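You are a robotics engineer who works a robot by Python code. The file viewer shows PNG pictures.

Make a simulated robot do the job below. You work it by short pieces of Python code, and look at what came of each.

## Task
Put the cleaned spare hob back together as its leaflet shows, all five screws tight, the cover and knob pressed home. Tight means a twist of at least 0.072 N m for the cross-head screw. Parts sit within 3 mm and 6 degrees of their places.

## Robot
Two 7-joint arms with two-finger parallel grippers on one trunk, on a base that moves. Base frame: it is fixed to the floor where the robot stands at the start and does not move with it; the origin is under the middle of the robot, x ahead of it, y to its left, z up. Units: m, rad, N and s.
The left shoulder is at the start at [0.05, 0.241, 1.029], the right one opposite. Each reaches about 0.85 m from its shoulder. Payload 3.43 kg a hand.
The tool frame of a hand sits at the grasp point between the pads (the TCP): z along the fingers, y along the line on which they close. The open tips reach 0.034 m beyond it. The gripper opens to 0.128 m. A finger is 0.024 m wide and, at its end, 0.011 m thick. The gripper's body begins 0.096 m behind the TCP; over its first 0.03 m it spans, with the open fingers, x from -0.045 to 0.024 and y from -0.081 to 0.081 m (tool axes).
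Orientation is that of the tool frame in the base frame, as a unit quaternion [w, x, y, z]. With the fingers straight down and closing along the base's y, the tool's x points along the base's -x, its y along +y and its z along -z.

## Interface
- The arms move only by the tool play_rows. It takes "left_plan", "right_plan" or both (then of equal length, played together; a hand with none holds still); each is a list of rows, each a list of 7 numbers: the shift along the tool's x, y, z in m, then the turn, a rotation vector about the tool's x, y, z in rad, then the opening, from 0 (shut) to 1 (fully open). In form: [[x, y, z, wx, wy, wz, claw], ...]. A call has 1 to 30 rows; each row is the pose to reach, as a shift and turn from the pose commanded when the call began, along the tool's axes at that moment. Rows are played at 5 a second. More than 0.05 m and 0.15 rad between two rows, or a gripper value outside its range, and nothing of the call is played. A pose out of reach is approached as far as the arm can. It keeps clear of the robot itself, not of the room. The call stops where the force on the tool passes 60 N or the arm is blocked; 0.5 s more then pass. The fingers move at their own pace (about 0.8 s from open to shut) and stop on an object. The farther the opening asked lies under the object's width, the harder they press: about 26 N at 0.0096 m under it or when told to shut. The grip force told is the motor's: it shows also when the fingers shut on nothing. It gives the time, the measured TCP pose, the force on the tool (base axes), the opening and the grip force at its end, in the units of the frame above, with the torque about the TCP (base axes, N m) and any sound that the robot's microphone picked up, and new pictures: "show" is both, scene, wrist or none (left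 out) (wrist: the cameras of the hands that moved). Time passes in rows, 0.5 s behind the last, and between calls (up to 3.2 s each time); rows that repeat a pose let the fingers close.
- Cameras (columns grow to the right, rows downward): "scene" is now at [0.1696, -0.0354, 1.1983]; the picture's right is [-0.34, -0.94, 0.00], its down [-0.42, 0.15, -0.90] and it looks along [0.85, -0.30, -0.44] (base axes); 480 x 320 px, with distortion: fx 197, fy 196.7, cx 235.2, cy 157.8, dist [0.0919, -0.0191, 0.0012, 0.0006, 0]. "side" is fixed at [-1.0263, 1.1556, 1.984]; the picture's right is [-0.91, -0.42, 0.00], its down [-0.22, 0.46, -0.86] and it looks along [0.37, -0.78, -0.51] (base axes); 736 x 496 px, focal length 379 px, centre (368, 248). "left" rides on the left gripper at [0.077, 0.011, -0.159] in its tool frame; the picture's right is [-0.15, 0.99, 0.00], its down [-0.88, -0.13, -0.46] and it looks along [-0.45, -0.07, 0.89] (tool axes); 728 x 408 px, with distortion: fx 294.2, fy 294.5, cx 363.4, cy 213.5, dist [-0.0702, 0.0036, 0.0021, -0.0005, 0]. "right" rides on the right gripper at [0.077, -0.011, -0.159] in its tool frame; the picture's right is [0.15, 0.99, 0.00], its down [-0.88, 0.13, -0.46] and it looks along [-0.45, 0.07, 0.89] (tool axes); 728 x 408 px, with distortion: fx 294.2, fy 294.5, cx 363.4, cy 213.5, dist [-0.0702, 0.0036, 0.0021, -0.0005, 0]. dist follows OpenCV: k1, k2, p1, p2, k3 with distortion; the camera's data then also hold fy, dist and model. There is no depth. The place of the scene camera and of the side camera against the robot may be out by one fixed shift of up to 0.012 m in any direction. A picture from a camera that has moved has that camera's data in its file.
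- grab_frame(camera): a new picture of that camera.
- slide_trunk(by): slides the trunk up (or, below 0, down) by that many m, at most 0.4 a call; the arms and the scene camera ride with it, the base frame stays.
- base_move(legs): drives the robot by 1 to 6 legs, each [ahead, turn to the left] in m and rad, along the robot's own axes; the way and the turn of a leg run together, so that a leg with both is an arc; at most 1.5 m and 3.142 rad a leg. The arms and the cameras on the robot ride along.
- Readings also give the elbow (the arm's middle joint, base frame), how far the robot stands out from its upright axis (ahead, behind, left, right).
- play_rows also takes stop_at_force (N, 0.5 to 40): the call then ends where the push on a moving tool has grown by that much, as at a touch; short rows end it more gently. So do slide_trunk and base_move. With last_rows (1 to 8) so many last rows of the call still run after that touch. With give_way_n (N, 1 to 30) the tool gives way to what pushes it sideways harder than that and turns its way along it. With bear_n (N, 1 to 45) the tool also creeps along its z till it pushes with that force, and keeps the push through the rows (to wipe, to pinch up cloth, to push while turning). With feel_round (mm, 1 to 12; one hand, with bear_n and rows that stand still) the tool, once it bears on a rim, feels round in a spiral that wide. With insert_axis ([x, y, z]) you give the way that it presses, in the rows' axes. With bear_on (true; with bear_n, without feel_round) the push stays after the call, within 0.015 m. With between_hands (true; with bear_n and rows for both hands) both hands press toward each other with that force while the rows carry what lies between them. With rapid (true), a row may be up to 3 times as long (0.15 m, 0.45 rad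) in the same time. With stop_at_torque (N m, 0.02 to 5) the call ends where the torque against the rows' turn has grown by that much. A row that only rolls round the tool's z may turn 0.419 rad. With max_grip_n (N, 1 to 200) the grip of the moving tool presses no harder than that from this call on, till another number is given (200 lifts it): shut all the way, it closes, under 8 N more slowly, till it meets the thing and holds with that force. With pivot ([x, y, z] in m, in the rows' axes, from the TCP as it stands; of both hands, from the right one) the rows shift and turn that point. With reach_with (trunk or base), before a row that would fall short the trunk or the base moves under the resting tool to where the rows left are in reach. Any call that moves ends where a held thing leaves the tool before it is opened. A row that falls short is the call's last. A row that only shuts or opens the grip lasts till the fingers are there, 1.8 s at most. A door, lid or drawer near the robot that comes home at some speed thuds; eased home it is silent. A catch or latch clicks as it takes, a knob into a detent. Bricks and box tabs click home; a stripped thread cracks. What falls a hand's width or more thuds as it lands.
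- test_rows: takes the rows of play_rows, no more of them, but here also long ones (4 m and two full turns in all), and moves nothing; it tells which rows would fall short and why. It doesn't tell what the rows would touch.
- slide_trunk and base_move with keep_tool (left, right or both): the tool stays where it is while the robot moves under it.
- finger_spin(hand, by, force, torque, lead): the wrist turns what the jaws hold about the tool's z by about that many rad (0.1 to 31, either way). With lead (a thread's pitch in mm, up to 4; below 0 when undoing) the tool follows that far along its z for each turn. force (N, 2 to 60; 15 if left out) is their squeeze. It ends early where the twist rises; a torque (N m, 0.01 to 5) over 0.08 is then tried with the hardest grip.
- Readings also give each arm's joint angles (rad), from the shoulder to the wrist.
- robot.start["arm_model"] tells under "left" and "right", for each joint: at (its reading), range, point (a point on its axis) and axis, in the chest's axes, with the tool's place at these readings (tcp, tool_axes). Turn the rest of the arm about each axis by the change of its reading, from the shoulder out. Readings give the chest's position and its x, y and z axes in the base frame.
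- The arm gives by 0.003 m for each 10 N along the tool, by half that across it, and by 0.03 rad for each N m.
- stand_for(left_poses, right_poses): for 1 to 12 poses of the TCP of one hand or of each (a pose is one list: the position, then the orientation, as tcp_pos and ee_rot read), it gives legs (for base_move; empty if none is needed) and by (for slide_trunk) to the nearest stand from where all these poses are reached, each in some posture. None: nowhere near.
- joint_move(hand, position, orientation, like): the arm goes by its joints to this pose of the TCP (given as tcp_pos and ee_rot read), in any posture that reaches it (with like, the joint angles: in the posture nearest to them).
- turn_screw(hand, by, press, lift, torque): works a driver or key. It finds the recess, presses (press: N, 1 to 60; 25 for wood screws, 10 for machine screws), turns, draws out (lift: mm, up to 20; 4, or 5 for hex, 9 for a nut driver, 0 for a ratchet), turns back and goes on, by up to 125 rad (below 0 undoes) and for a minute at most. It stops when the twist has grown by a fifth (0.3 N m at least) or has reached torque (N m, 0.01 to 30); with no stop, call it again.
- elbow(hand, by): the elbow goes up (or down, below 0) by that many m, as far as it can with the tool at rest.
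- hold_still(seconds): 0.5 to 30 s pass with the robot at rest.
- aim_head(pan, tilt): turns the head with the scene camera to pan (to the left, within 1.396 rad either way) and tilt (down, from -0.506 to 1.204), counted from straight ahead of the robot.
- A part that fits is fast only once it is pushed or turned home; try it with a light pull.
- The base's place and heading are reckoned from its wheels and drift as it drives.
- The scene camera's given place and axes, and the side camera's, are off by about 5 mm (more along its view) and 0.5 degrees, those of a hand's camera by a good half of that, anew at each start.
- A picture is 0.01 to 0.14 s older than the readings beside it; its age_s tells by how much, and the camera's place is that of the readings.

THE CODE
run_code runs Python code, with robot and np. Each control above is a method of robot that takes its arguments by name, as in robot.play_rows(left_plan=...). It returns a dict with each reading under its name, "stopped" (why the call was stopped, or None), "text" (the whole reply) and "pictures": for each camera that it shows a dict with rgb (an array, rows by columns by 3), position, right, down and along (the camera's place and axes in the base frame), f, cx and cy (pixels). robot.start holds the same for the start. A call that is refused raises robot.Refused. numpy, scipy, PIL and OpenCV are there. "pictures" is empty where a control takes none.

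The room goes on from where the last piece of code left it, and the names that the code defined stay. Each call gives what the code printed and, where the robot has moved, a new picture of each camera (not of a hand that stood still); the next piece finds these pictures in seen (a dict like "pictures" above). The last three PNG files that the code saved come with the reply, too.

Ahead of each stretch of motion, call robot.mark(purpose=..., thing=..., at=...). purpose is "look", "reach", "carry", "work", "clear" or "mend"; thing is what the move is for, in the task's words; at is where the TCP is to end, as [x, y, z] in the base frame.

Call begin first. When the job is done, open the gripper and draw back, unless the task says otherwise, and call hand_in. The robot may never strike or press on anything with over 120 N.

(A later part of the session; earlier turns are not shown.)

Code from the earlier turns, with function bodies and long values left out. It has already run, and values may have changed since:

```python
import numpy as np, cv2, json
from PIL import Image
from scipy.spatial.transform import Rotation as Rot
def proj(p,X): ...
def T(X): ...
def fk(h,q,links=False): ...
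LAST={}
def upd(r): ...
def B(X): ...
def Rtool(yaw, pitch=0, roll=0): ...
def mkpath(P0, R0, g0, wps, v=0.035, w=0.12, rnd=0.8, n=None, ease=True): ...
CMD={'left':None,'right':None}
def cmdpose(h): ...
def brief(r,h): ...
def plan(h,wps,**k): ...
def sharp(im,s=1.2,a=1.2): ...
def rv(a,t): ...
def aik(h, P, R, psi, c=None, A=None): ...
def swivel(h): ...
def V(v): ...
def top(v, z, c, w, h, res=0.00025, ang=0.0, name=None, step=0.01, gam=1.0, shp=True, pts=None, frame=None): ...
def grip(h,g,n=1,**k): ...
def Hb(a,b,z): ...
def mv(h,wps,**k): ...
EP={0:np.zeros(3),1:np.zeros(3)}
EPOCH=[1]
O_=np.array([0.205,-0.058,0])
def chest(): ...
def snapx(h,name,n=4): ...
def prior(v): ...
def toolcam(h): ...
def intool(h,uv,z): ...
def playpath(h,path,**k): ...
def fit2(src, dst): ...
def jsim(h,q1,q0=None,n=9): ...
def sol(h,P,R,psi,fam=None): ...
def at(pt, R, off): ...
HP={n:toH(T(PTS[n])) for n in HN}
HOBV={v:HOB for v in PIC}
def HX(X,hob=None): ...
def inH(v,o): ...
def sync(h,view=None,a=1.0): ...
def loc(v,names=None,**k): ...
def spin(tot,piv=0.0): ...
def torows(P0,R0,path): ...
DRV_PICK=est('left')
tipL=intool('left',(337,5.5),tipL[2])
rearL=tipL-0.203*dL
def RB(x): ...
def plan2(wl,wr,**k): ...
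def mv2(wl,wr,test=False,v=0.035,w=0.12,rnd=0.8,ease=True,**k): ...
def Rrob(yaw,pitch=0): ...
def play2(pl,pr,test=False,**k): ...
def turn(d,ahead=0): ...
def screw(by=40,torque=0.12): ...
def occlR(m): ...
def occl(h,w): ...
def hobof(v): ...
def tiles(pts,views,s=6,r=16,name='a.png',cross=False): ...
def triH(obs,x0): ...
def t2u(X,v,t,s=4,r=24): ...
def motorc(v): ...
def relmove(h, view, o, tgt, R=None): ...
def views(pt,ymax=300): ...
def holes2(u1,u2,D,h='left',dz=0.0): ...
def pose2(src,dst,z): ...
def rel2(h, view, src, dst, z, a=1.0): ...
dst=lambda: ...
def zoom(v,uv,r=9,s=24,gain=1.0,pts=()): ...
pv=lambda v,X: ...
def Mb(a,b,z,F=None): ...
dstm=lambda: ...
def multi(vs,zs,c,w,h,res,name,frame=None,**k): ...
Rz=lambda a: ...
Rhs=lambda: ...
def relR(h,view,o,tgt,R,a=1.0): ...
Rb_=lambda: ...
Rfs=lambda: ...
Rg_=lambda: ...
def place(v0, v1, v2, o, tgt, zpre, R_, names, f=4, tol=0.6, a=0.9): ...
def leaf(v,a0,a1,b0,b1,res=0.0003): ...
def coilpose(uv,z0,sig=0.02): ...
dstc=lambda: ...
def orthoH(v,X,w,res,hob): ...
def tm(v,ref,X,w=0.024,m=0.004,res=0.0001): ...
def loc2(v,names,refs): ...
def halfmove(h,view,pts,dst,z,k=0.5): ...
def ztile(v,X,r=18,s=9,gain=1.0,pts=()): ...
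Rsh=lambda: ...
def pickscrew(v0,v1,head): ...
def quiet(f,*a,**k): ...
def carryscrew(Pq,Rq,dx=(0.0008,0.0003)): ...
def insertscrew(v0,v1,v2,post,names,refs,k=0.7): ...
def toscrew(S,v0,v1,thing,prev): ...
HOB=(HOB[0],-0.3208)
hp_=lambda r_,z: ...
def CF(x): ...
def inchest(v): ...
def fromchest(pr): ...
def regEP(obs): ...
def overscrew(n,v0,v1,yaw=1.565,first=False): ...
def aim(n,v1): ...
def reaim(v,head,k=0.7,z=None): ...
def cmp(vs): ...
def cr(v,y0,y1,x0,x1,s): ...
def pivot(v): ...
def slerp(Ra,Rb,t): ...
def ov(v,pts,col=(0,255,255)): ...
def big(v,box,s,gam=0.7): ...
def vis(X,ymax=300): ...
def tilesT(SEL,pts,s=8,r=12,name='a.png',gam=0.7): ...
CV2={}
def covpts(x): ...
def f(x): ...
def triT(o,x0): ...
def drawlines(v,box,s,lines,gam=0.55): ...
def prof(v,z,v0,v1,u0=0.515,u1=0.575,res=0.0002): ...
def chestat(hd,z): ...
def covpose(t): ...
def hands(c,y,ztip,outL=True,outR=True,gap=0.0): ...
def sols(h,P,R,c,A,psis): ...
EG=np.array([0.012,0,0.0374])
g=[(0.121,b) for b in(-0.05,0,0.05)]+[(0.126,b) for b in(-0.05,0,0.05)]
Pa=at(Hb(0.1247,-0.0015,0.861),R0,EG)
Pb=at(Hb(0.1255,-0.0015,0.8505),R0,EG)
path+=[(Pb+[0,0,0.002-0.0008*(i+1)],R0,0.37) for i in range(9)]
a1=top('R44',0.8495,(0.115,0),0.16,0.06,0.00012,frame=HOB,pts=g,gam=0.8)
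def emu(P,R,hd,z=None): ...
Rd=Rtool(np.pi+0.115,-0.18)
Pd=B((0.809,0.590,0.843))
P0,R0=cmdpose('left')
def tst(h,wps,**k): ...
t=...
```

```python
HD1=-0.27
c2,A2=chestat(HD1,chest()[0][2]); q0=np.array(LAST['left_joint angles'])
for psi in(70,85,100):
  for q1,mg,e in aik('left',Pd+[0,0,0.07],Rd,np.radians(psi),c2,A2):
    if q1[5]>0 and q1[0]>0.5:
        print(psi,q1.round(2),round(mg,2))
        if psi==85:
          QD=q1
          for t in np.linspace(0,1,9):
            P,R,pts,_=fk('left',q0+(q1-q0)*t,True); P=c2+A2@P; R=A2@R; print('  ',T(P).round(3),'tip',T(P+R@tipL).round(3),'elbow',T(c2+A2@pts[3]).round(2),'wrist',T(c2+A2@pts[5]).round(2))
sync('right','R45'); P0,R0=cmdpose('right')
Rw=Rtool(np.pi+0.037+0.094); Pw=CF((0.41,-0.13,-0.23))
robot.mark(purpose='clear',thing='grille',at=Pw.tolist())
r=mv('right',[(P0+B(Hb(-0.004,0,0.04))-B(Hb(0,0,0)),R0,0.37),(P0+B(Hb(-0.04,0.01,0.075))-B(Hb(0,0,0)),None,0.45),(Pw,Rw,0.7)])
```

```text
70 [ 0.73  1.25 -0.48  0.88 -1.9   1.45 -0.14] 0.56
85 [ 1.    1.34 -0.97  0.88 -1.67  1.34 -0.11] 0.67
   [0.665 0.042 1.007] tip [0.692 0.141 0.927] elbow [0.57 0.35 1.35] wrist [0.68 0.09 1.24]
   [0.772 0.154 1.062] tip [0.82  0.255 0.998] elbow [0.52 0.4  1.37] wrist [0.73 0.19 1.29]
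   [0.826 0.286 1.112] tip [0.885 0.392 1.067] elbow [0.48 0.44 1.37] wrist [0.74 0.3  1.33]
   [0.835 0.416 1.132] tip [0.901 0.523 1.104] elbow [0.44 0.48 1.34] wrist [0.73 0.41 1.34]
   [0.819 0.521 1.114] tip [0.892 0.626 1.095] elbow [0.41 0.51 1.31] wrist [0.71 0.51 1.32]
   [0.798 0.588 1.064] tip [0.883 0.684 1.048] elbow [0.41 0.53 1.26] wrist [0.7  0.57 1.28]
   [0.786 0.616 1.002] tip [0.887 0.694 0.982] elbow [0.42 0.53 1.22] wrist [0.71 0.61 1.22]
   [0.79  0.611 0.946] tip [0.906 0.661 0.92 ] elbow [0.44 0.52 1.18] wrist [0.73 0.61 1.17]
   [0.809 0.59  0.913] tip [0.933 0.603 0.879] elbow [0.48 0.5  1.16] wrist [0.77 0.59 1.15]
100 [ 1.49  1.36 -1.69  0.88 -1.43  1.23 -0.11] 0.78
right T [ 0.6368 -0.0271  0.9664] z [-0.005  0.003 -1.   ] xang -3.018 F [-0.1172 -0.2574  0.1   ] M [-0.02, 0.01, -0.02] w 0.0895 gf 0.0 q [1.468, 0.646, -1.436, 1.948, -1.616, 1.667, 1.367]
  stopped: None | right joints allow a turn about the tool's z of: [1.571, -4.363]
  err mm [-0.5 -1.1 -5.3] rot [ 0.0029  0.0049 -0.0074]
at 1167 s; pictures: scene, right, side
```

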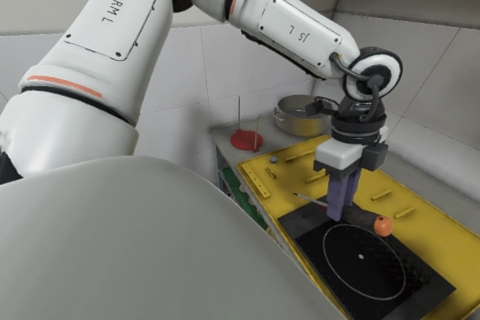

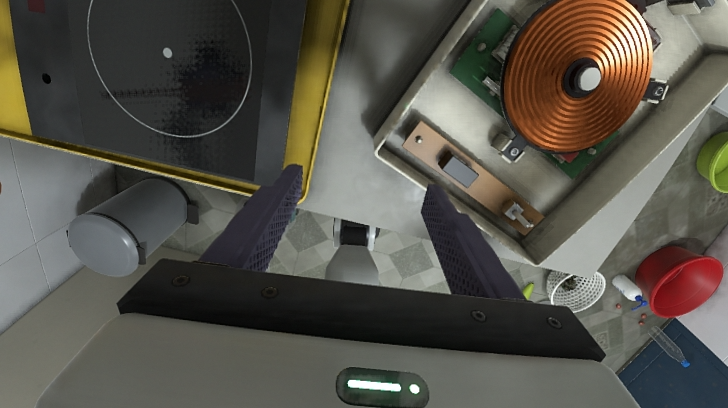

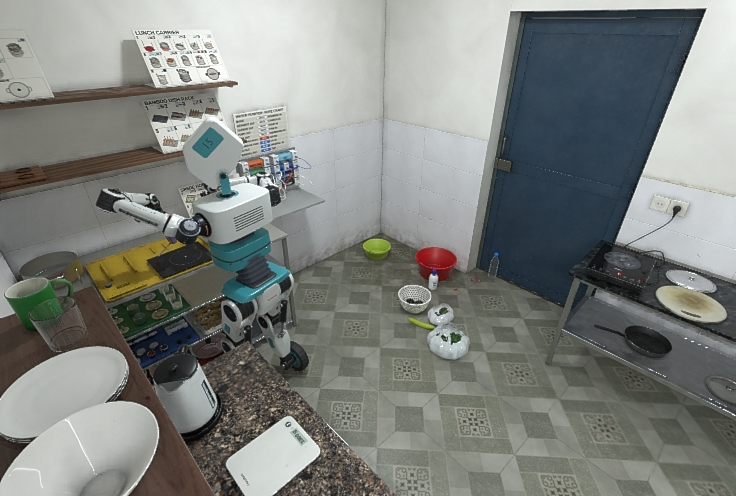

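```python
snapx('right','R46'); sync('right','R46')
for e in((0.76,0.56,0.97),(0.72,0.56,0.98),(0.78,0.57,0.96)):
 for psi in(70,85):
  for q1,mg,_ in aik('left',B(e),Rd,np.radians(psi),c2,A2):
    if q1[5]>0 and q1[0]>0.3:
        tr=[]
        for t in np.linspace(0,1,41):
            P,R,pts,_=fk('left',q0+(q1-q0)*t,True); P=c2+A2@P; R=A2@R; tr.append(np.r_[T(P),T(P+R@tipL),T(P+R@np.array([0.1,0.011,-0.17])),T(c2+A2@pts[5])])
        tr=np.array(tr); d=tr[-1,:3]-tr[0,:3]; d/=np.linalg.norm(d); dev=np.linalg.norm(np.cross(tr[:,:3]-tr[0,:3],d),axis=1).max()
        k=tr[:,4]>0.6
        print(e,psi,q1.round(2),'dev %.2f'%dev,'cam umax %.2f'%tr[tr[:,8]>1.24,6].max(),'wrist zmax %.2f'%tr[:,11].max(),'tip vmax %.2f'%tr[:,4].max(),'tip zmin near pot %.3f'%(tr[k,5].min() if k.any() else 9),'tcp zmin %.3f'%tr[:,2].min())
```

```text
(0.76, 0.56, 0.97) 85 [ 2.77  1.62 -2.7   1.3  -1.66  1.45  0.09] dev 0.19 cam umax 0.76 wrist zmax 1.38 tip vmax 0.71 tip zmin near pot 0.904 tcp zmin 0.943
(0.72, 0.56, 0.98) 70 [ 2.62  1.81 -2.33  1.47 -1.83  1.64  0.1 ] dev 0.21 cam umax 0.76 wrist zmax 1.40 tip vmax 0.73 tip zmin near pot 0.941 tcp zmin 0.973
(0.72, 0.56, 0.98) 85 [ 1.83  1.73 -1.74  1.47 -1.64  1.47  0.13] dev 0.18 cam umax 0.77 wrist zmax 1.37 tip vmax 0.67 tip zmin near pot 0.958 tcp zmin 0.980
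(0.78, 0.57, 0.96) 70 [ 0.38  1.35 -0.1   1.16 -1.87  1.57  0.  ] dev 0.18 cam umax 0.83 wrist zmax 1.34 tip vmax 0.62 tip zmin near pot 0.953 tcp zmin 0.960
(0.78, 0.57, 0.96) 85 [ 0.74  1.49 -0.68  1.16 -1.66  1.43  0.03] dev 0.17 cam umax 0.81 wrist zmax 1.34 tip vmax 0.63 tip zmin near pot 0.946 tcp zmin 0.960
at 1167 s; pictures: none, as the robot has not moved
```

```python
robot.mark(purpose='carry',thing='screwdriver',at=Pd.tolist())
r=turn(HD1-0.194)
snapx('left','L125'); snapx('right','R47')
print(EP)
tilesT({'dot':['R46','L124'],'BL':['R43','R44'],'BR':['R46','R46']},CV2)
```

```text
left T [0.6661 0.061  1.0067] z [-0.052 -0.208 -0.977] xang -1.797 F [-0.4568 -0.4912 -0.4   ] M [-0.01, 0.0, -0.02] w 0.0263 gf 25.8 q [-0.881, 2.501, 0.806, 1.908, -0.969, 0.972, 2.468]
right T [ 0.5773 -0.2026  0.9671] z [-0.006  0.006 -1.   ] xang 2.827 F [ 0.7021 -0.1644  0.1   ] M [-0.03, -0.02, 0.0] w 0.0895 gf 0.0 q [1.466, 0.649, -1.436, 1.948, -1.614, 1.665, 1.365]
base [0.2162 0.0164 0.    ] -0.244
{0: array([0., 0., 0.]), 1: array([ 0.0001, -0.0004, -0.0023]), 2: array([ 0.0008, -0.0009,  0.0149]), 3: array([-0.0002,  0.0011, -0.0038]), 4: array([0.0007, 0.0021, 0.0061]), 5: array([0.0007, 0.0021, 0.0061])}
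at 1168 s; pictures: scene, right, left, side, a.png
```

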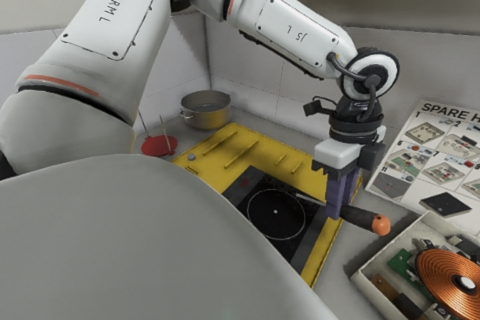

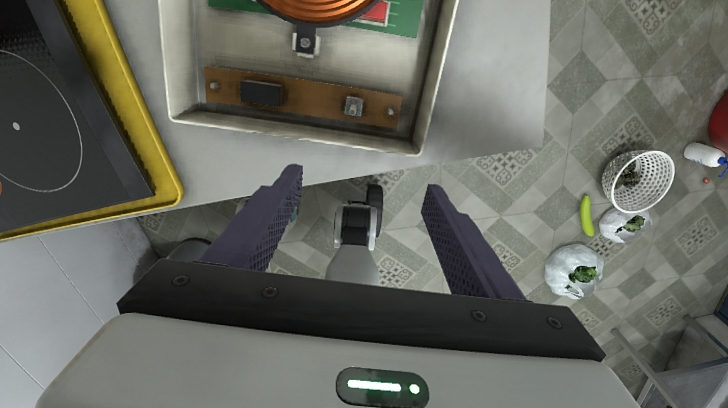

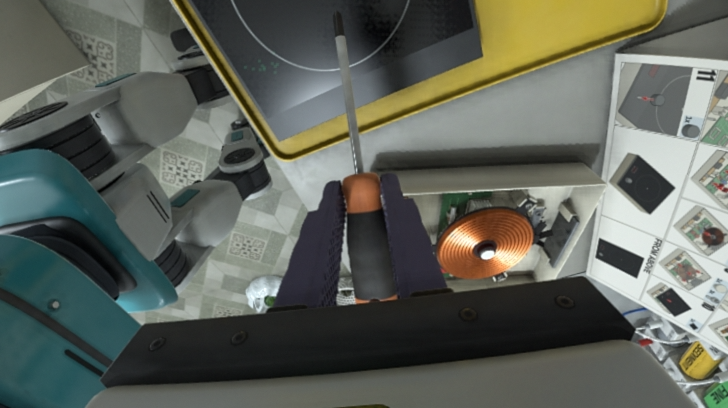

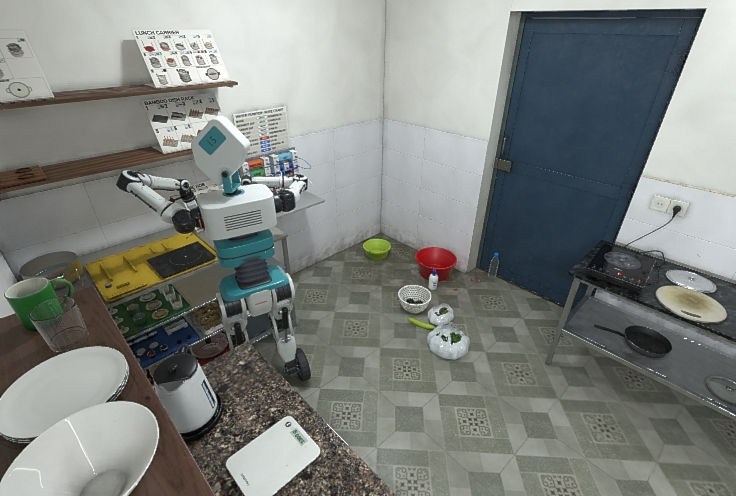

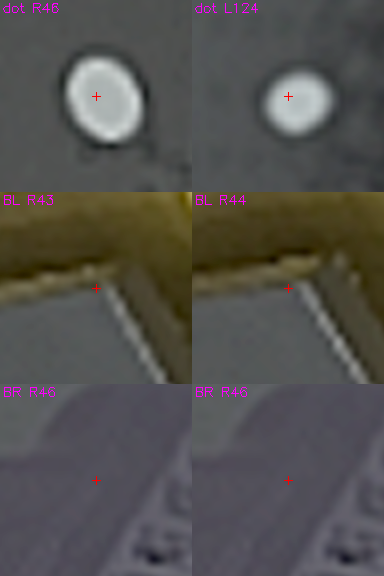

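```python
LM=dict(CV2); LM.update(hF=Hb(-0.088,-0.001,0.841),sen=Hb(0,-0.001,0.856),ks=Hb(*HP['ks']),dL=Hb(*HP['dL']),dR=Hb(*HP['dR']))
def tilesL(items,s=8,r=14,name='a.png',gam=0.7,ncol=6):
    out=[]
    for n,v in items:
        p=V(v); u=proj(p,B(LM[n]))[0]
        t=cv2.warpAffine(sharp(p['rgb'],1.0,0.8),np.array([[s,0,s*r-s*u[0]],[0,s,s*r-s*u[1]]]),(2*r*s,2*r*s),flags=cv2.INTER_CUBIC); t=(255*(np.clip(t,0,255)/255.)**gam).astype(np.uint8)
        cv2.drawMarker(t,(s*r,s*r),(255,0,0),0,8,1); cv2.putText(t,'%s %s'%(n,v),(2,12),0,.45,(255,0,255),1); out.append(t)
    while len(out)%ncol: out.append(out[0]*0)
    Image.fromarray(np.vstack([np.hstack(out[i:i+ncol]) for i in range(0,len(out),ncol)])).save(name)
def pick(n,v,t,s=8,r=14): return (v,B(LM[n]),proj(V(v),B(LM[n]))[0]+(np.array(t)-s*r)/s)
tilesL([('dot','R47'),('BR','R47'),('hF','R47'),('BR','L125'),('BL','L125'),('sen','L125')])
```

```text
at 1168 s; pictures: a.png
```

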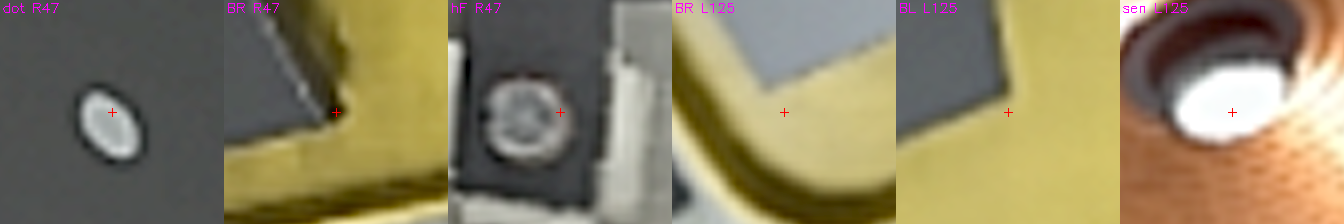

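```python
regEP([pick('dot','R47',(110,124)),pick('BR','R47',(100,123)),pick('hF','R47',(79,119)),pick('BR','L125',(92,91)),pick('BL','L125',(111,95)),pick('sen','L125',(110,103))])
def unfix(P,R,e=None):
    d=EP[EPOCH[0] if e is None else e]; Z=rv([0,0,1],d[2]); return O_+Z.T@(P-[d[0],d[1],0]-O_),Z.T@R
def quat(R): x=Rot.from_matrix(R).as_quat(); return [float(x[3]),float(x[0]),float(x[1]),float(x[2])]
Pe=B((0.783,0.57,0.96)); c,A=chest(); q0=np.array(LAST['left_joint angles'])
q1=[x[0] for x in aik('left',Pe,Rd,np.radians(85),c,A) if x[0][5]>0 and x[0][0]>0.3][0]; print(q1.round(2))
for t in np.linspace(0,1,9):
    P,R,pts,_=fk('left',q0+(q1-q0)*t,True); P=c+A@P; R=A@R; print('  ',T(P).round(3),'tip',T(P+R@tipL).round(3),'cam',T(P+R@np.array([0.1,0.011,-0.17])).round(2),'wrist',T(c+A@pts[5]).round(2))
```

```text
EP [ 0.0007 -0.      0.004 ] [[-1.1, -0.0], [-0.2, -0.4], [0.8, 0.2], [0.7, 0.9], [-1.1, -0.8], [-0.1, -0.2]]
[ 1.08  1.45 -1.02  1.15 -1.66  1.43  0.04]
   [0.665 0.058 1.006] tip [0.689 0.157 0.926] cam [0.71 0.19 1.15] wrist [0.68 0.11 1.24]
   [0.755 0.169 1.057] tip [0.8   0.273 0.995] cam [0.76 0.28 1.22] wrist [0.71 0.2  1.29]
   [0.798 0.292 1.105] tip [0.855 0.399 1.061] cam [0.79 0.39 1.28] wrist [0.72 0.3  1.33]
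   [0.803 0.408 1.128] tip [0.868 0.516 1.099] cam [0.78 0.49 1.31] wrist [0.71 0.4  1.34]
   [0.787 0.502 1.118] tip [0.86  0.606 1.097] cam [0.77 0.57 1.3 ] wrist [0.69 0.49 1.33]
   [0.768 0.562 1.081] tip [0.854 0.656 1.061] cam [0.77 0.62 1.27] wrist [0.68 0.55 1.3 ]
   [0.759 0.588 1.031] tip [0.86  0.664 1.009] cam [0.78 0.64 1.22] wrist [0.69 0.58 1.26]
   [0.764 0.587 0.987] tip [0.88  0.635 0.959] cam [0.82 0.62 1.18] wrist [0.71 0.58 1.22]
   [0.783 0.57  0.96 ] tip [0.907 0.583 0.926] cam [0.85 0.57 1.15] wrist [0.74 0.57 1.19]
at 1168 s; pictures: none, as the robot has not moved
```

```python
Pu,Ru=unfix(Pe,Rd)
r=upd(robot.joint_move(hand='left',position=[float(x) for x in Pu],orientation=quat(Ru),like=[float(x) for x in q1])); CMD['left']=None; brief(r,'left'); print(r['t'])
snapx('left','L126'); P,R=prior('L126'); print('rear',T(P+R@rearL),'tip',T(P+R@tipL))
Image.fromarray(np.hstack([top('L126',0.815,(0.80,0.58),0.2,0.34,0.0004,step=0.02,pts=[(0.731,0.5825),(0.9328,0.603)],gam=0.8),top('L41',0.815,(0.80,0.58),0.2,0.34,0.0004,step=0.02,pts=[(0.731,0.5825),(0.9328,0.603)],gam=0.8)])).save('a.png')
```

```text
Traceback (most recent call last):
  File "code256", line 2, in <module>
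    r=upd(robot.joint_move(hand='left',position=[float(x) for x in Pu],orientation=quat(Ru),like=[float(x) for x in q1])); CMD['left']=None; brief(r,'left'); print(r['t'])
          ~~~~~~~~~~~~~~~~^^^^^^^^^^^^^^^^^^^^^^^^^^^^^^^^^^^^^^^^^^^^^^^^^^^^^^^^^^^^^^^^^^^^^^^^^^^^^^^^^^^^^^^^^^^^^^
Refused: it found no way there; nothing moved
at 1168 s; pictures: scene, side
```

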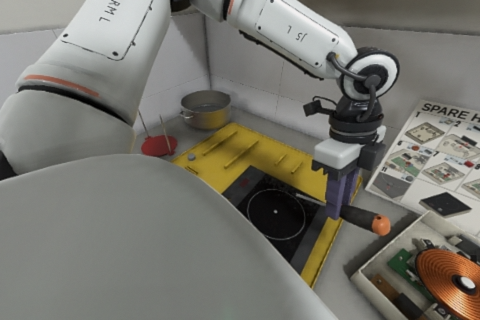

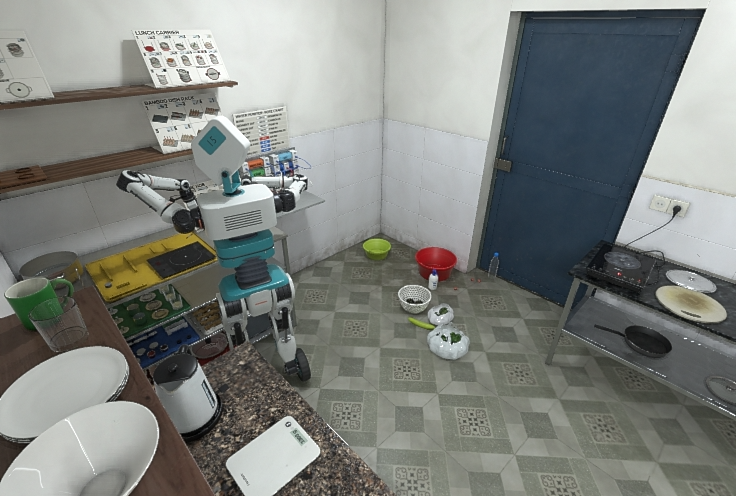

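```python
def jdev(q0,q1,h='left'):
    c,A=chest(); tr=[]
    for t in np.linspace(0,1,41):
        P,R,pts,_=fk(h,q0+(q1-q0)*t,True); P=c+A@P; R=A@R; tr.append(np.r_[T(P),T(P+R@tipL),T(P+R@np.array([0.1,0.011,-0.17])),T(c+A@pts[5])])
    tr=np.array(tr); ln=tr[0,:3]+np.linspace(0,1,41)[:,None]*(tr[-1,:3]-tr[0,:3]); dev=np.linalg.norm(tr[:,:3]-ln,axis=1).max(); k=tr[:,4]>0.6
    return 'dev %.3f tcp zmin %.3f tip vmax %.2f zmin(v>.6) %.3f cam umax %.2f'%(dev,tr[:,2].min(),tr[:,4].max(),tr[k,5].min() if k.any() else 9,tr[:,6].max())
print(swivel('left'))
for e0 in((0.74,0.50,0.99),(0.75,0.55,0.985),(0.73,0.53,0.99)):
  for ps in(90,100,110):
    s=[x[0] for x in aik('left',B(e0),Rd,np.radians(ps),c,A) if x[0][5]>0 and x[0][1]>np.pi/2]
    for qa in s:
      for pe in(75,85):
        q1=[x[0] for x in aik('left',Pe,Rd,np.radians(pe),c,A) if x[0][5]>0 and x[0][1]<np.pi/2][0]
        print(e0,ps,qa.round(2),pe,q1[:3].round(2),jdev(qa,q1))
```

```text
124.542122671594
(0.74, 0.5, 0.99) 90 [ 0.8   1.62 -0.77  1.58 -1.59  1.44  0.33] 75 [ 0.68  1.38 -0.47] dev 0.015 tcp zmin 0.960 tip vmax 0.58 zmin(v>.6) 9.000 cam umax 0.85
(0.74, 0.5, 0.99) 90 [ 0.8   1.62 -0.77  1.58 -1.59  1.44  0.33] 85 [ 1.08  1.45 -1.02] dev 0.003 tcp zmin 0.960 tip vmax 0.58 zmin(v>.6) 9.000 cam umax 0.85
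(0.74, 0.5, 0.99) 100 [ 0.21  1.73 -0.3   1.58 -1.47  1.31  0.33] 75 [ 0.68  1.38 -0.47] dev 0.016 tcp zmin 0.960 tip vmax 0.58 zmin(v>.6) 9.000 cam umax 0.85
(0.74, 0.5, 0.99) 100 [ 0.21  1.73 -0.3   1.58 -1.47  1.31  0.33] 85 [ 1.08  1.45 -1.02] dev 0.019 tcp zmin 0.959 tip vmax 0.58 zmin(v>.6) 9.000 cam umax 0.85
(0.74, 0.5, 0.99) 110 [ 0.05  1.85 -0.27  1.58 -1.34  1.19  0.31] 75 [ 0.68  1.38 -0.47] dev 0.026 tcp zmin 0.960 tip vmax 0.59 zmin(v>.6) 9.000 cam umax 0.85
(0.74, 0.5, 0.99) 110 [ 0.05  1.85 -0.27  1.58 -1.34  1.19  0.31] 85 [ 1.08  1.45 -1.02] dev 0.034 tcp zmin 0.957 tip vmax 0.59 zmin(v>.6) 9.000 cam umax 0.85
(0.75, 0.55, 0.985) 90 [ 0.48  1.6  -0.46  1.38 -1.58  1.42  0.16] 75 [ 0.68  1.38 -0.47] dev 0.004 tcp zmin 0.960 tip vmax 0.58 zmin(v>.6) 9.000 cam umax 0.85
(0.75, 0.55, 0.985) 90 [ 0.48  1.6  -0.46  1.38 -1.58  1.42  0.16] 85 [ 1.08  1.45 -1.02] dev 0.008 tcp zmin 0.960 tip vmax 0.58 zmin(v>.6) 9.000 cam umax 0.85
(0.75, 0.55, 0.985) 100 [ 0.07  1.71 -0.18  1.38 -1.44  1.31  0.15] 75 [ 0.68  1.38 -0.47] dev 0.018 tcp zmin 0.960 tip vmax 0.59 zmin(v>.6) 9.000 cam umax 0.85
(0.75, 0.55, 0.985) 100 [ 0.07  1.71 -0.18  1.38 -1.44  1.31  0.15] 85 [ 1.08  1.45 -1.02] dev 0.025 tcp zmin 0.956 tip vmax 0.59 zmin(v>.6) 9.000 cam umax 0.85
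(0.75, 0.55, 0.985) 110 [-0.04  1.82 -0.21  1.38 -1.3   1.2   0.13] 75 [ 0.68  1.38 -0.47] dev 0.027 tcp zmin 0.960 tip vmax 0.60 zmin(v>.6) 0.934 cam umax 0.85
(0.75, 0.55, 0.985) 110 [-0.04  1.82 -0.21  1.38 -1.3   1.2   0.13] 85 [ 1.08  1.45 -1.02] dev 0.039 tcp zmin 0.953 tip vmax 0.61 zmin(v>.6) 0.919 cam umax 0.85
(0.73, 0.53, 0.99) 90 [ 1.15  1.66 -1.12  1.53 -1.58  1.43  0.24] 75 [ 0.68  1.38 -0.47] dev 0.023 tcp zmin 0.960 tip vmax 0.58 zmin(v>.6) 9.000 cam umax 0.85
(0.73, 0.53, 0.99) 90 [ 1.15  1.66 -1.12  1.53 -1.58  1.43  0.24] 85 [ 1.08  1.45 -1.02] dev 0.006 tcp zmin 0.960 tip vmax 0.58 zmin(v>.6) 9.000 cam umax 0.85
(0.73, 0.53, 0.99) 100 [ 0.45  1.74 -0.55  1.53 -1.45  1.31  0.24] 75 [ 0.68  1.38 -0.47] dev 0.011 tcp zmin 0.960 tip vmax 0.58 zmin(v>.6) 9.000 cam umax 0.85
(0.73, 0.53, 0.99) 100 [ 0.45  1.74 -0.55  1.53 -1.45  1.31  0.24] 85 [ 1.08  1.45 -1.02] dev 0.014 tcp zmin 0.960 tip vmax 0.58 zmin(v>.6) 9.000 cam umax 0.85
(0.73, 0.53, 0.99) 110 [ 0.2   1.85 -0.43  1.53 -1.32  1.19  0.21] 75 [ 0.68  1.38 -0.47] dev 0.017 tcp zmin 0.960 tip vmax 0.59 zmin(v>.6) 9.000 cam umax 0.85
(0.73, 0.53, 0.99) 110 [ 0.2   1.85 -0.43  1.53 -1.32  1.19  0.21] 85 [ 1.08  1.45 -1.02] dev 0.028 tcp zmin 0.957 tip vmax 0.59 zmin(v>.6) 9.000 cam umax 0.85
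at 1168 s; pictures: none, as the robot has not moved
```

```python
sync('left','L125'); P0,R0=cmdpose('left')
for e0 in((0.72,0.50,0.99),(0.70,0.52,0.98),(0.68,0.52,0.98),(0.74,0.53,0.98)):
    w=[(B((0.68,0.30,1.0)),slerp(R0,Rd,0.5),0),(B(e0),Rd,0),(B((0.795,0.583,0.93)),Rd,0),(Pd,Rd,0)]
    print(e0); tst('left',w)
```

```text
(0.72, 0.5, 0.99)
21 left hand would fall short: row 20, 21 (row 20: joint 1 at its end (1 is at the shoulder); short by 0.013 m and 0.0 rad; another posture of the arm reaches the last pose; with reach_with the robot looks for a place from which the rows are in reach)
(0.7, 0.52, 0.98)
22 every row is in reach
(0.68, 0.52, 0.98)
22 every row is in reach
(0.74, 0.53, 0.98)
21 left hand would fall short: row 20, 21 (row 20: joint 1 at its end (1 is at the shoulder); short by 0.013 m and 0.0 rad; another posture of the arm reaches the last pose; with reach_with the robot looks for a place from which the rows are in reach)
at 1168 s; pictures: scene, side
```

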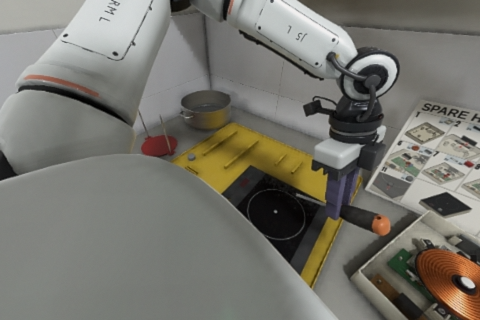

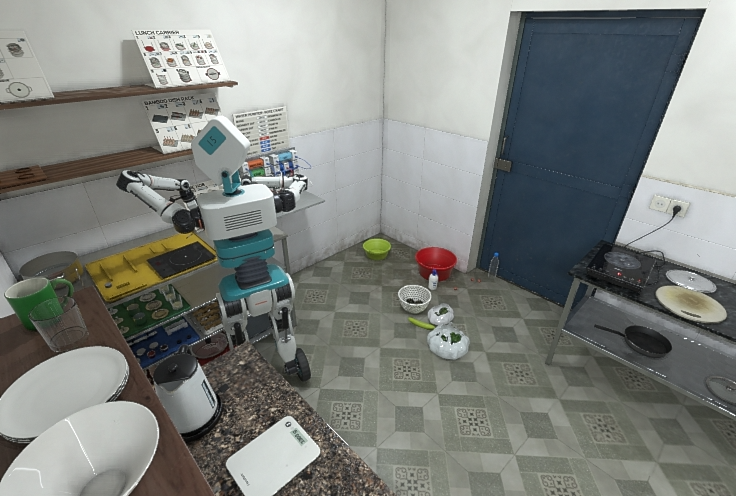

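```python
w=[(B((0.675,0.30,1.0)),slerp(R0,Rd,0.5),0),(B((0.685,0.52,0.98)),Rd,0),(B((0.795,0.583,0.93)),Rd,0),(Pd+[0,0,0.04],Rd,0)]
r=mv('left',w)
snapx('left','L126'); P,R=prior('L126'); print('rear',T(P+R@rearL),'tip',T(P+R@tipL),swivel('left'))
Image.fromarray(np.hstack([top('L126',0.812,(0.80,0.58),0.2,0.34,0.0004,step=0.02,pts=[(0.731,0.5825),(0.9328,0.603)],gam=0.8),top('L41',0.812,(0.80,0.58),0.2,0.34,0.0004,step=0.02,pts=[(0.731,0.5825),(0.9328,0.603)],gam=0.8)])).save('a.png')
```

```text
left T [0.8091 0.5895 0.882 ] z [ 0.179  0.022 -0.984] xang -3.034 F [-0.4103 -0.9009  0.6   ] M [0.02, -0.01, 0.02] w 0.0263 gf 25.8 q [-1.173, 1.984, 0.384, 0.855, -0.806, 0.935, -0.243]
  stopped: None | left joints allow a turn about the tool's z of: [2.793, -3.665]
  err mm [ 0.1 -0.5 -1. ] rot [ 0.003  -0.001  -0.0064]
rear [0.7308 0.5828 0.8611] tip [0.9325 0.6024 0.8494] 136.95349059878387
at 1173 s; pictures: scene, left, side, a.png
```

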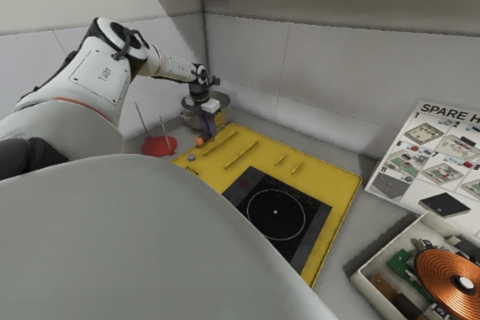

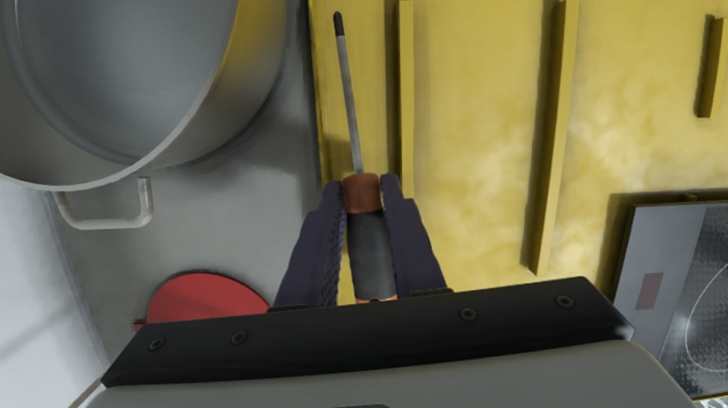

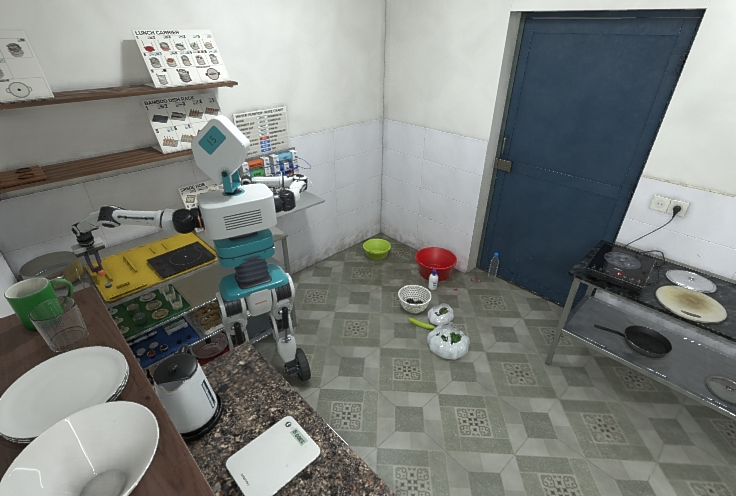

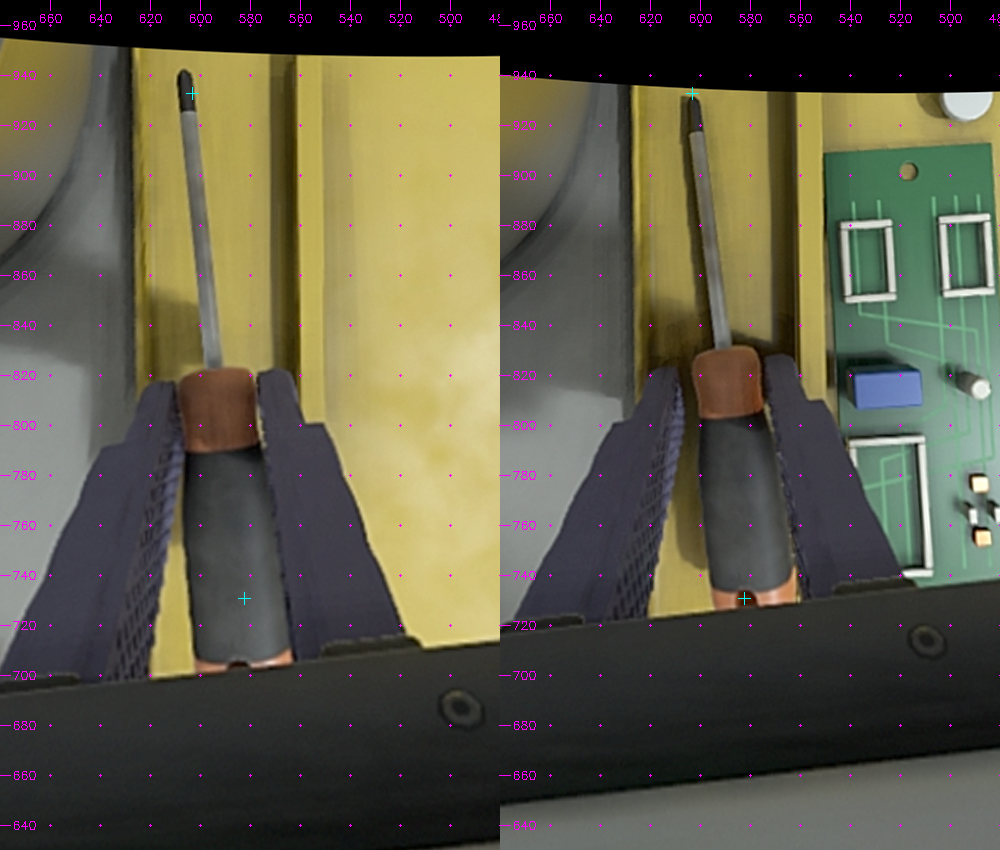

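```python
sync('left','L126'); P0,R0=cmdpose('left'); print(LAST['chest position'])
t=tst('left',[(Pd-[0,0,0.003],Rd,0)],v=0.005)
print('now rear/tip in tool (pixel check)',proj(V('L126'),P0+R0@tipL)[0], proj(V('L44'),prior('L44')[0]+prior('L44')[1]@tipL)[0])
Image.fromarray(np.hstack([big(v,(310,0,420,310),3,0.8) for v in('L42','L44','L126')])).save('a.png')
```

```text
[0.2035, -0.057, 1.2018]
11 left hand would fall short: row 5, 6, 7, 8, 9, 10, 11 (row 5: joint 1 at its end (1 is at the shoulder); short by 0.007 m and 0.0 rad; another posture of the arm reaches the last pose; with reach_with the robot looks for a place from which the rows are in reach)
now rear/tip in tool (pixel check) [337.0869   5.4882] [337.0869   5.4882]
at 1173 s; pictures: scene, side, a.png
```

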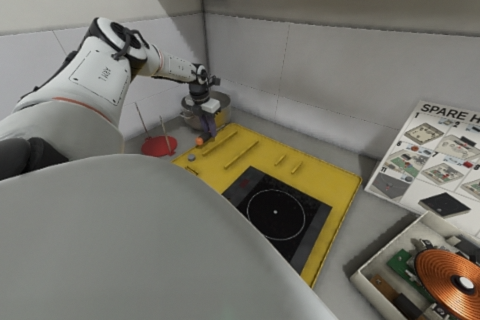

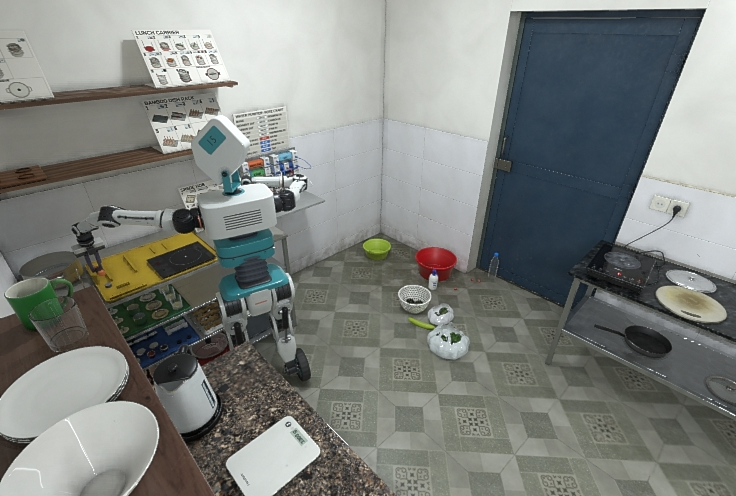

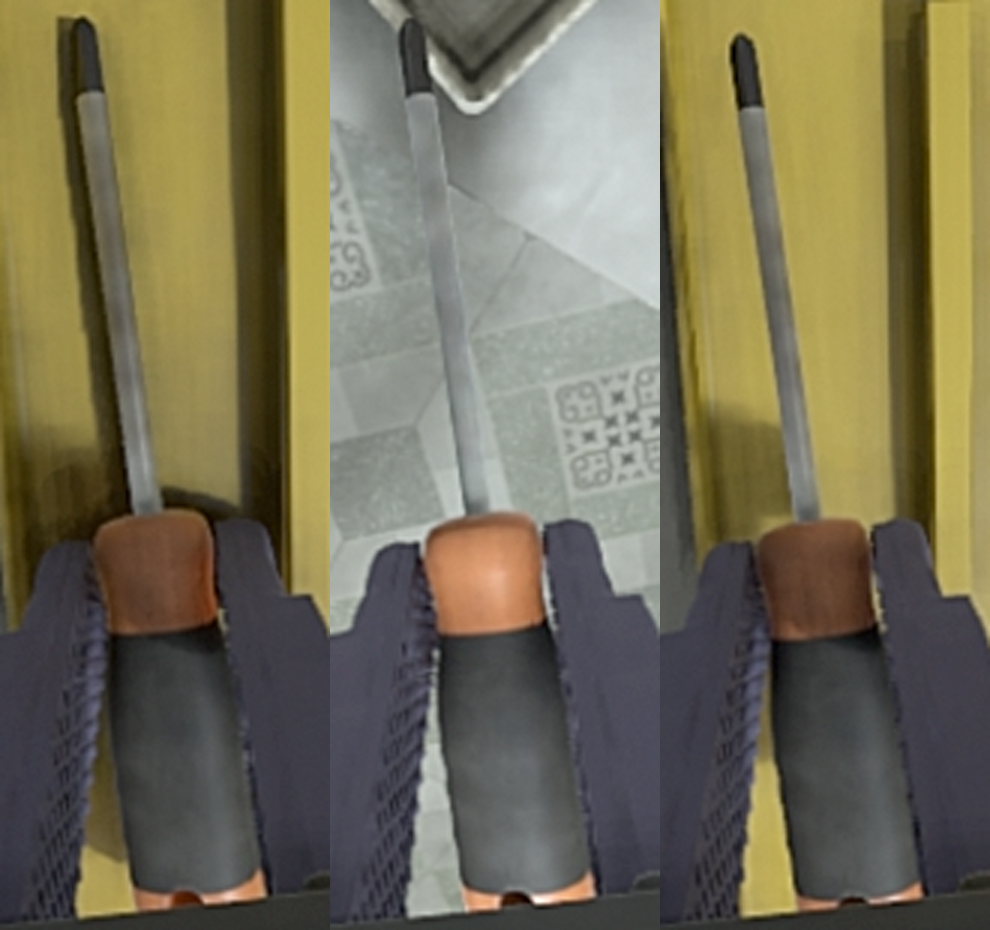

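```python
r=upd(robot.slide_trunk(by=-0.041,keep_tool='right',stop_at_force=3)); CMD['left']=CMD['right']=None; brief(r,'left'); brief(r,'right'); print(r['chest position'])
snapx('left','L127'); P,R=prior('L127'); print(T(P),'rear',T(P+R@rearL),'tip',T(P+R@tipL))
```

```text
left T [0.8085 0.5887 0.8424] z [ 0.179  0.023 -0.984] xang -3.032 F [-0.281  -0.1051  2.3   ] M [-0.02, 0.0, 0.0] w 0.026 gf 26.0 q [-1.166, 1.983, 0.384, 0.859, -0.812, 0.937, -0.239]
right T [ 0.5764 -0.2075  0.9664] z [-0.004  0.004 -1.   ] xang 2.823 F [-0.0937 -0.035   0.1   ] M [-0.01, -0.01, 0.02] w 0.0895 gf 0.0 q [1.531, 0.641, -1.382, 1.937, -1.536, 1.733, 1.372]
[0.2032, -0.0577, 1.1601]
[0.8088 0.5885 0.8428] rear [0.731  0.5814 0.8209] tip [0.9327 0.6011 0.8093]
at 1176 s; pictures: scene, left, side
```

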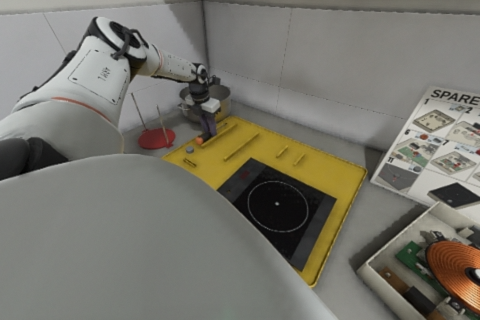

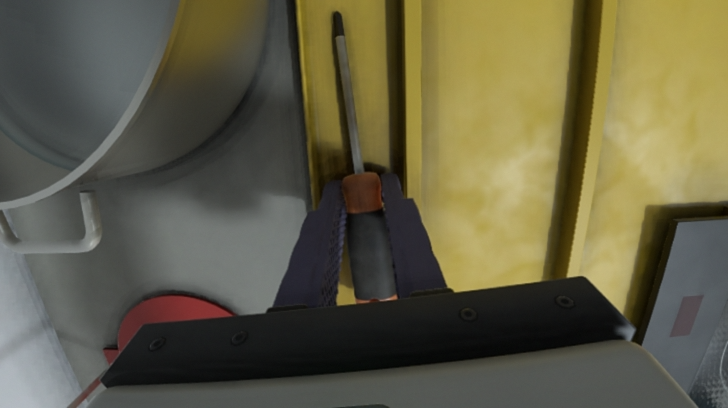

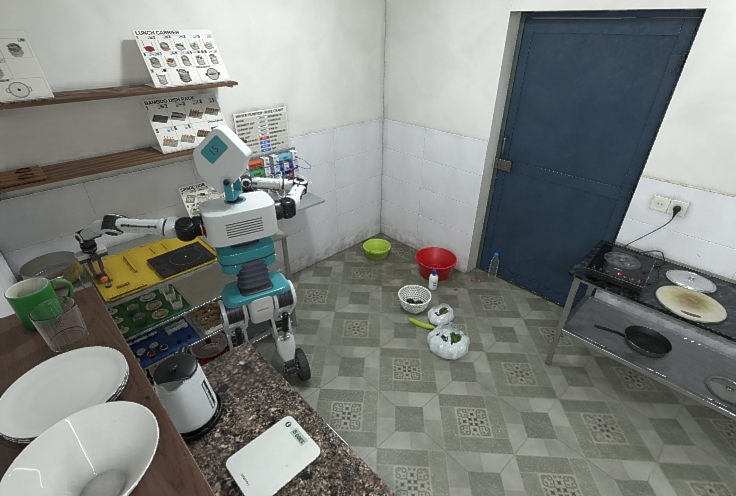

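```python
sync('left','L127'); P0,R0=cmdpose('left')
Pl=B((0.785,0.565,0.945))
robot.mark(purpose='clear',thing='screwdriver',at=Pl.tolist())
r=grip('left',0.27)
w=[(P0+[0,0,0.04],R0,0.27),(Pl,R0,0.7)]
r=mv('left',w,v=0.03)
snapx('left','L128')
Image.fromarray(np.hstack([top('L128',0.812,(0.80,0.58),0.2,0.34,0.0004,step=0.02,pts=[(0.731,0.5825),(0.9328,0.603)],gam=0.8)])).save('a.png')
c,A=chest(); q0=np.array(LAST['left_joint angles']); print(swivel('left'))
BT=np.array([0.2162,0.0164])
Rc0=Rtool(np.pi+0.037-0.344)
for e in((0.80,0.40,0.96),(0.82,0.30,0.96),(0.83,0.20,0.96),(0.83,0.10,0.96)):
    for psi in(80,100):
        q1=[x[0] for x in aik('left',B(e),Rc0,np.radians(psi),c,A) if x[0][5]>0 and x[0][1]<np.pi/2][0]
        print(e,psi,q1.round(2),jdev(q0,q1))
```

```text
left T [0.8089 0.5892 0.842 ] z [ 0.181  0.023 -0.983] xang -3.032 F [0.6448 1.4157 0.4   ] M [-0.02, 0.01, 0.01] w 0.0342 gf 0.0 q [-1.166, 1.983, 0.384, 0.86, -0.812, 0.935, -0.239]
  stopped: None | left joints allow a turn about the tool's z of: [2.793, -3.665]
left T [0.7845 0.5639 0.9448] z [ 0.181  0.015 -0.983] xang -3.031 F [ 0.1988 -0.2459 -1.1   ] M [0.05, 0.02, -0.01] w 0.0898 gf 0.0 q [-0.49, 1.885, 0.122, 1.164, -1.148, 1.159, -0.005]
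  stopped: None | left joints allow a turn about the tool's z of: [2.967, -3.665]
  err mm [-0.5 -1.1 -0.2] rot [-0.0073 -0.001  -0.0015]
117.03927048291824
(0.8, 0.4, 0.96) 80 [ 1.44  1.19 -1.27  1.31 -1.66  1.73  0.04] dev 0.113 tcp zmin 0.882 tip vmax 0.61 zmin(v>.6) 0.873 cam umax 0.89
(0.8, 0.4, 0.96) 100 [ 2.    1.17 -2.06  1.31 -1.39  1.52  0.03] dev 0.125 tcp zmin 0.851 tip vmax 0.61 zmin(v>.6) 0.852 cam umax 0.89
(0.82, 0.3, 0.96) 80 [ 1.48  1.   -1.31  1.32 -1.66  1.74  0.25] dev 0.139 tcp zmin 0.851 tip vmax 0.61 zmin(v>.6) 0.861 cam umax 0.91
(0.82, 0.3, 0.96) 100 [ 1.87  0.99 -1.92  1.32 -1.39  1.52  0.24] dev 0.144 tcp zmin 0.831 tip vmax 0.61 zmin(v>.6) 0.857 cam umax 0.91
(0.83, 0.2, 0.96) 80 [ 1.51  0.78 -1.34  1.27 -1.67  1.73  0.42] dev 0.167 tcp zmin 0.820 tip vmax 0.61 zmin(v>.6) 0.847 cam umax 0.92
(0.83, 0.2, 0.96) 100 [ 1.79  0.78 -1.83  1.27 -1.39  1.52  0.41] dev 0.166 tcp zmin 0.807 tip vmax 0.61 zmin(v>.6) 0.849 cam umax 0.92
(0.83, 0.1, 0.96) 80 [ 1.53  0.54 -1.37  1.16 -1.68  1.72  0.55] dev 0.197 tcp zmin 0.787 tip vmax 0.61 zmin(v>.6) 0.825 cam umax 0.93
(0.83, 0.1, 0.96) 100 [ 1.75  0.54 -1.77  1.16 -1.39  1.53  0.54] dev 0.192 tcp zmin 0.780 tip vmax 0.61 zmin(v>.6) 0.831 cam umax 0.93
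at 1179 s; pictures: scene, left, side, a.png
```

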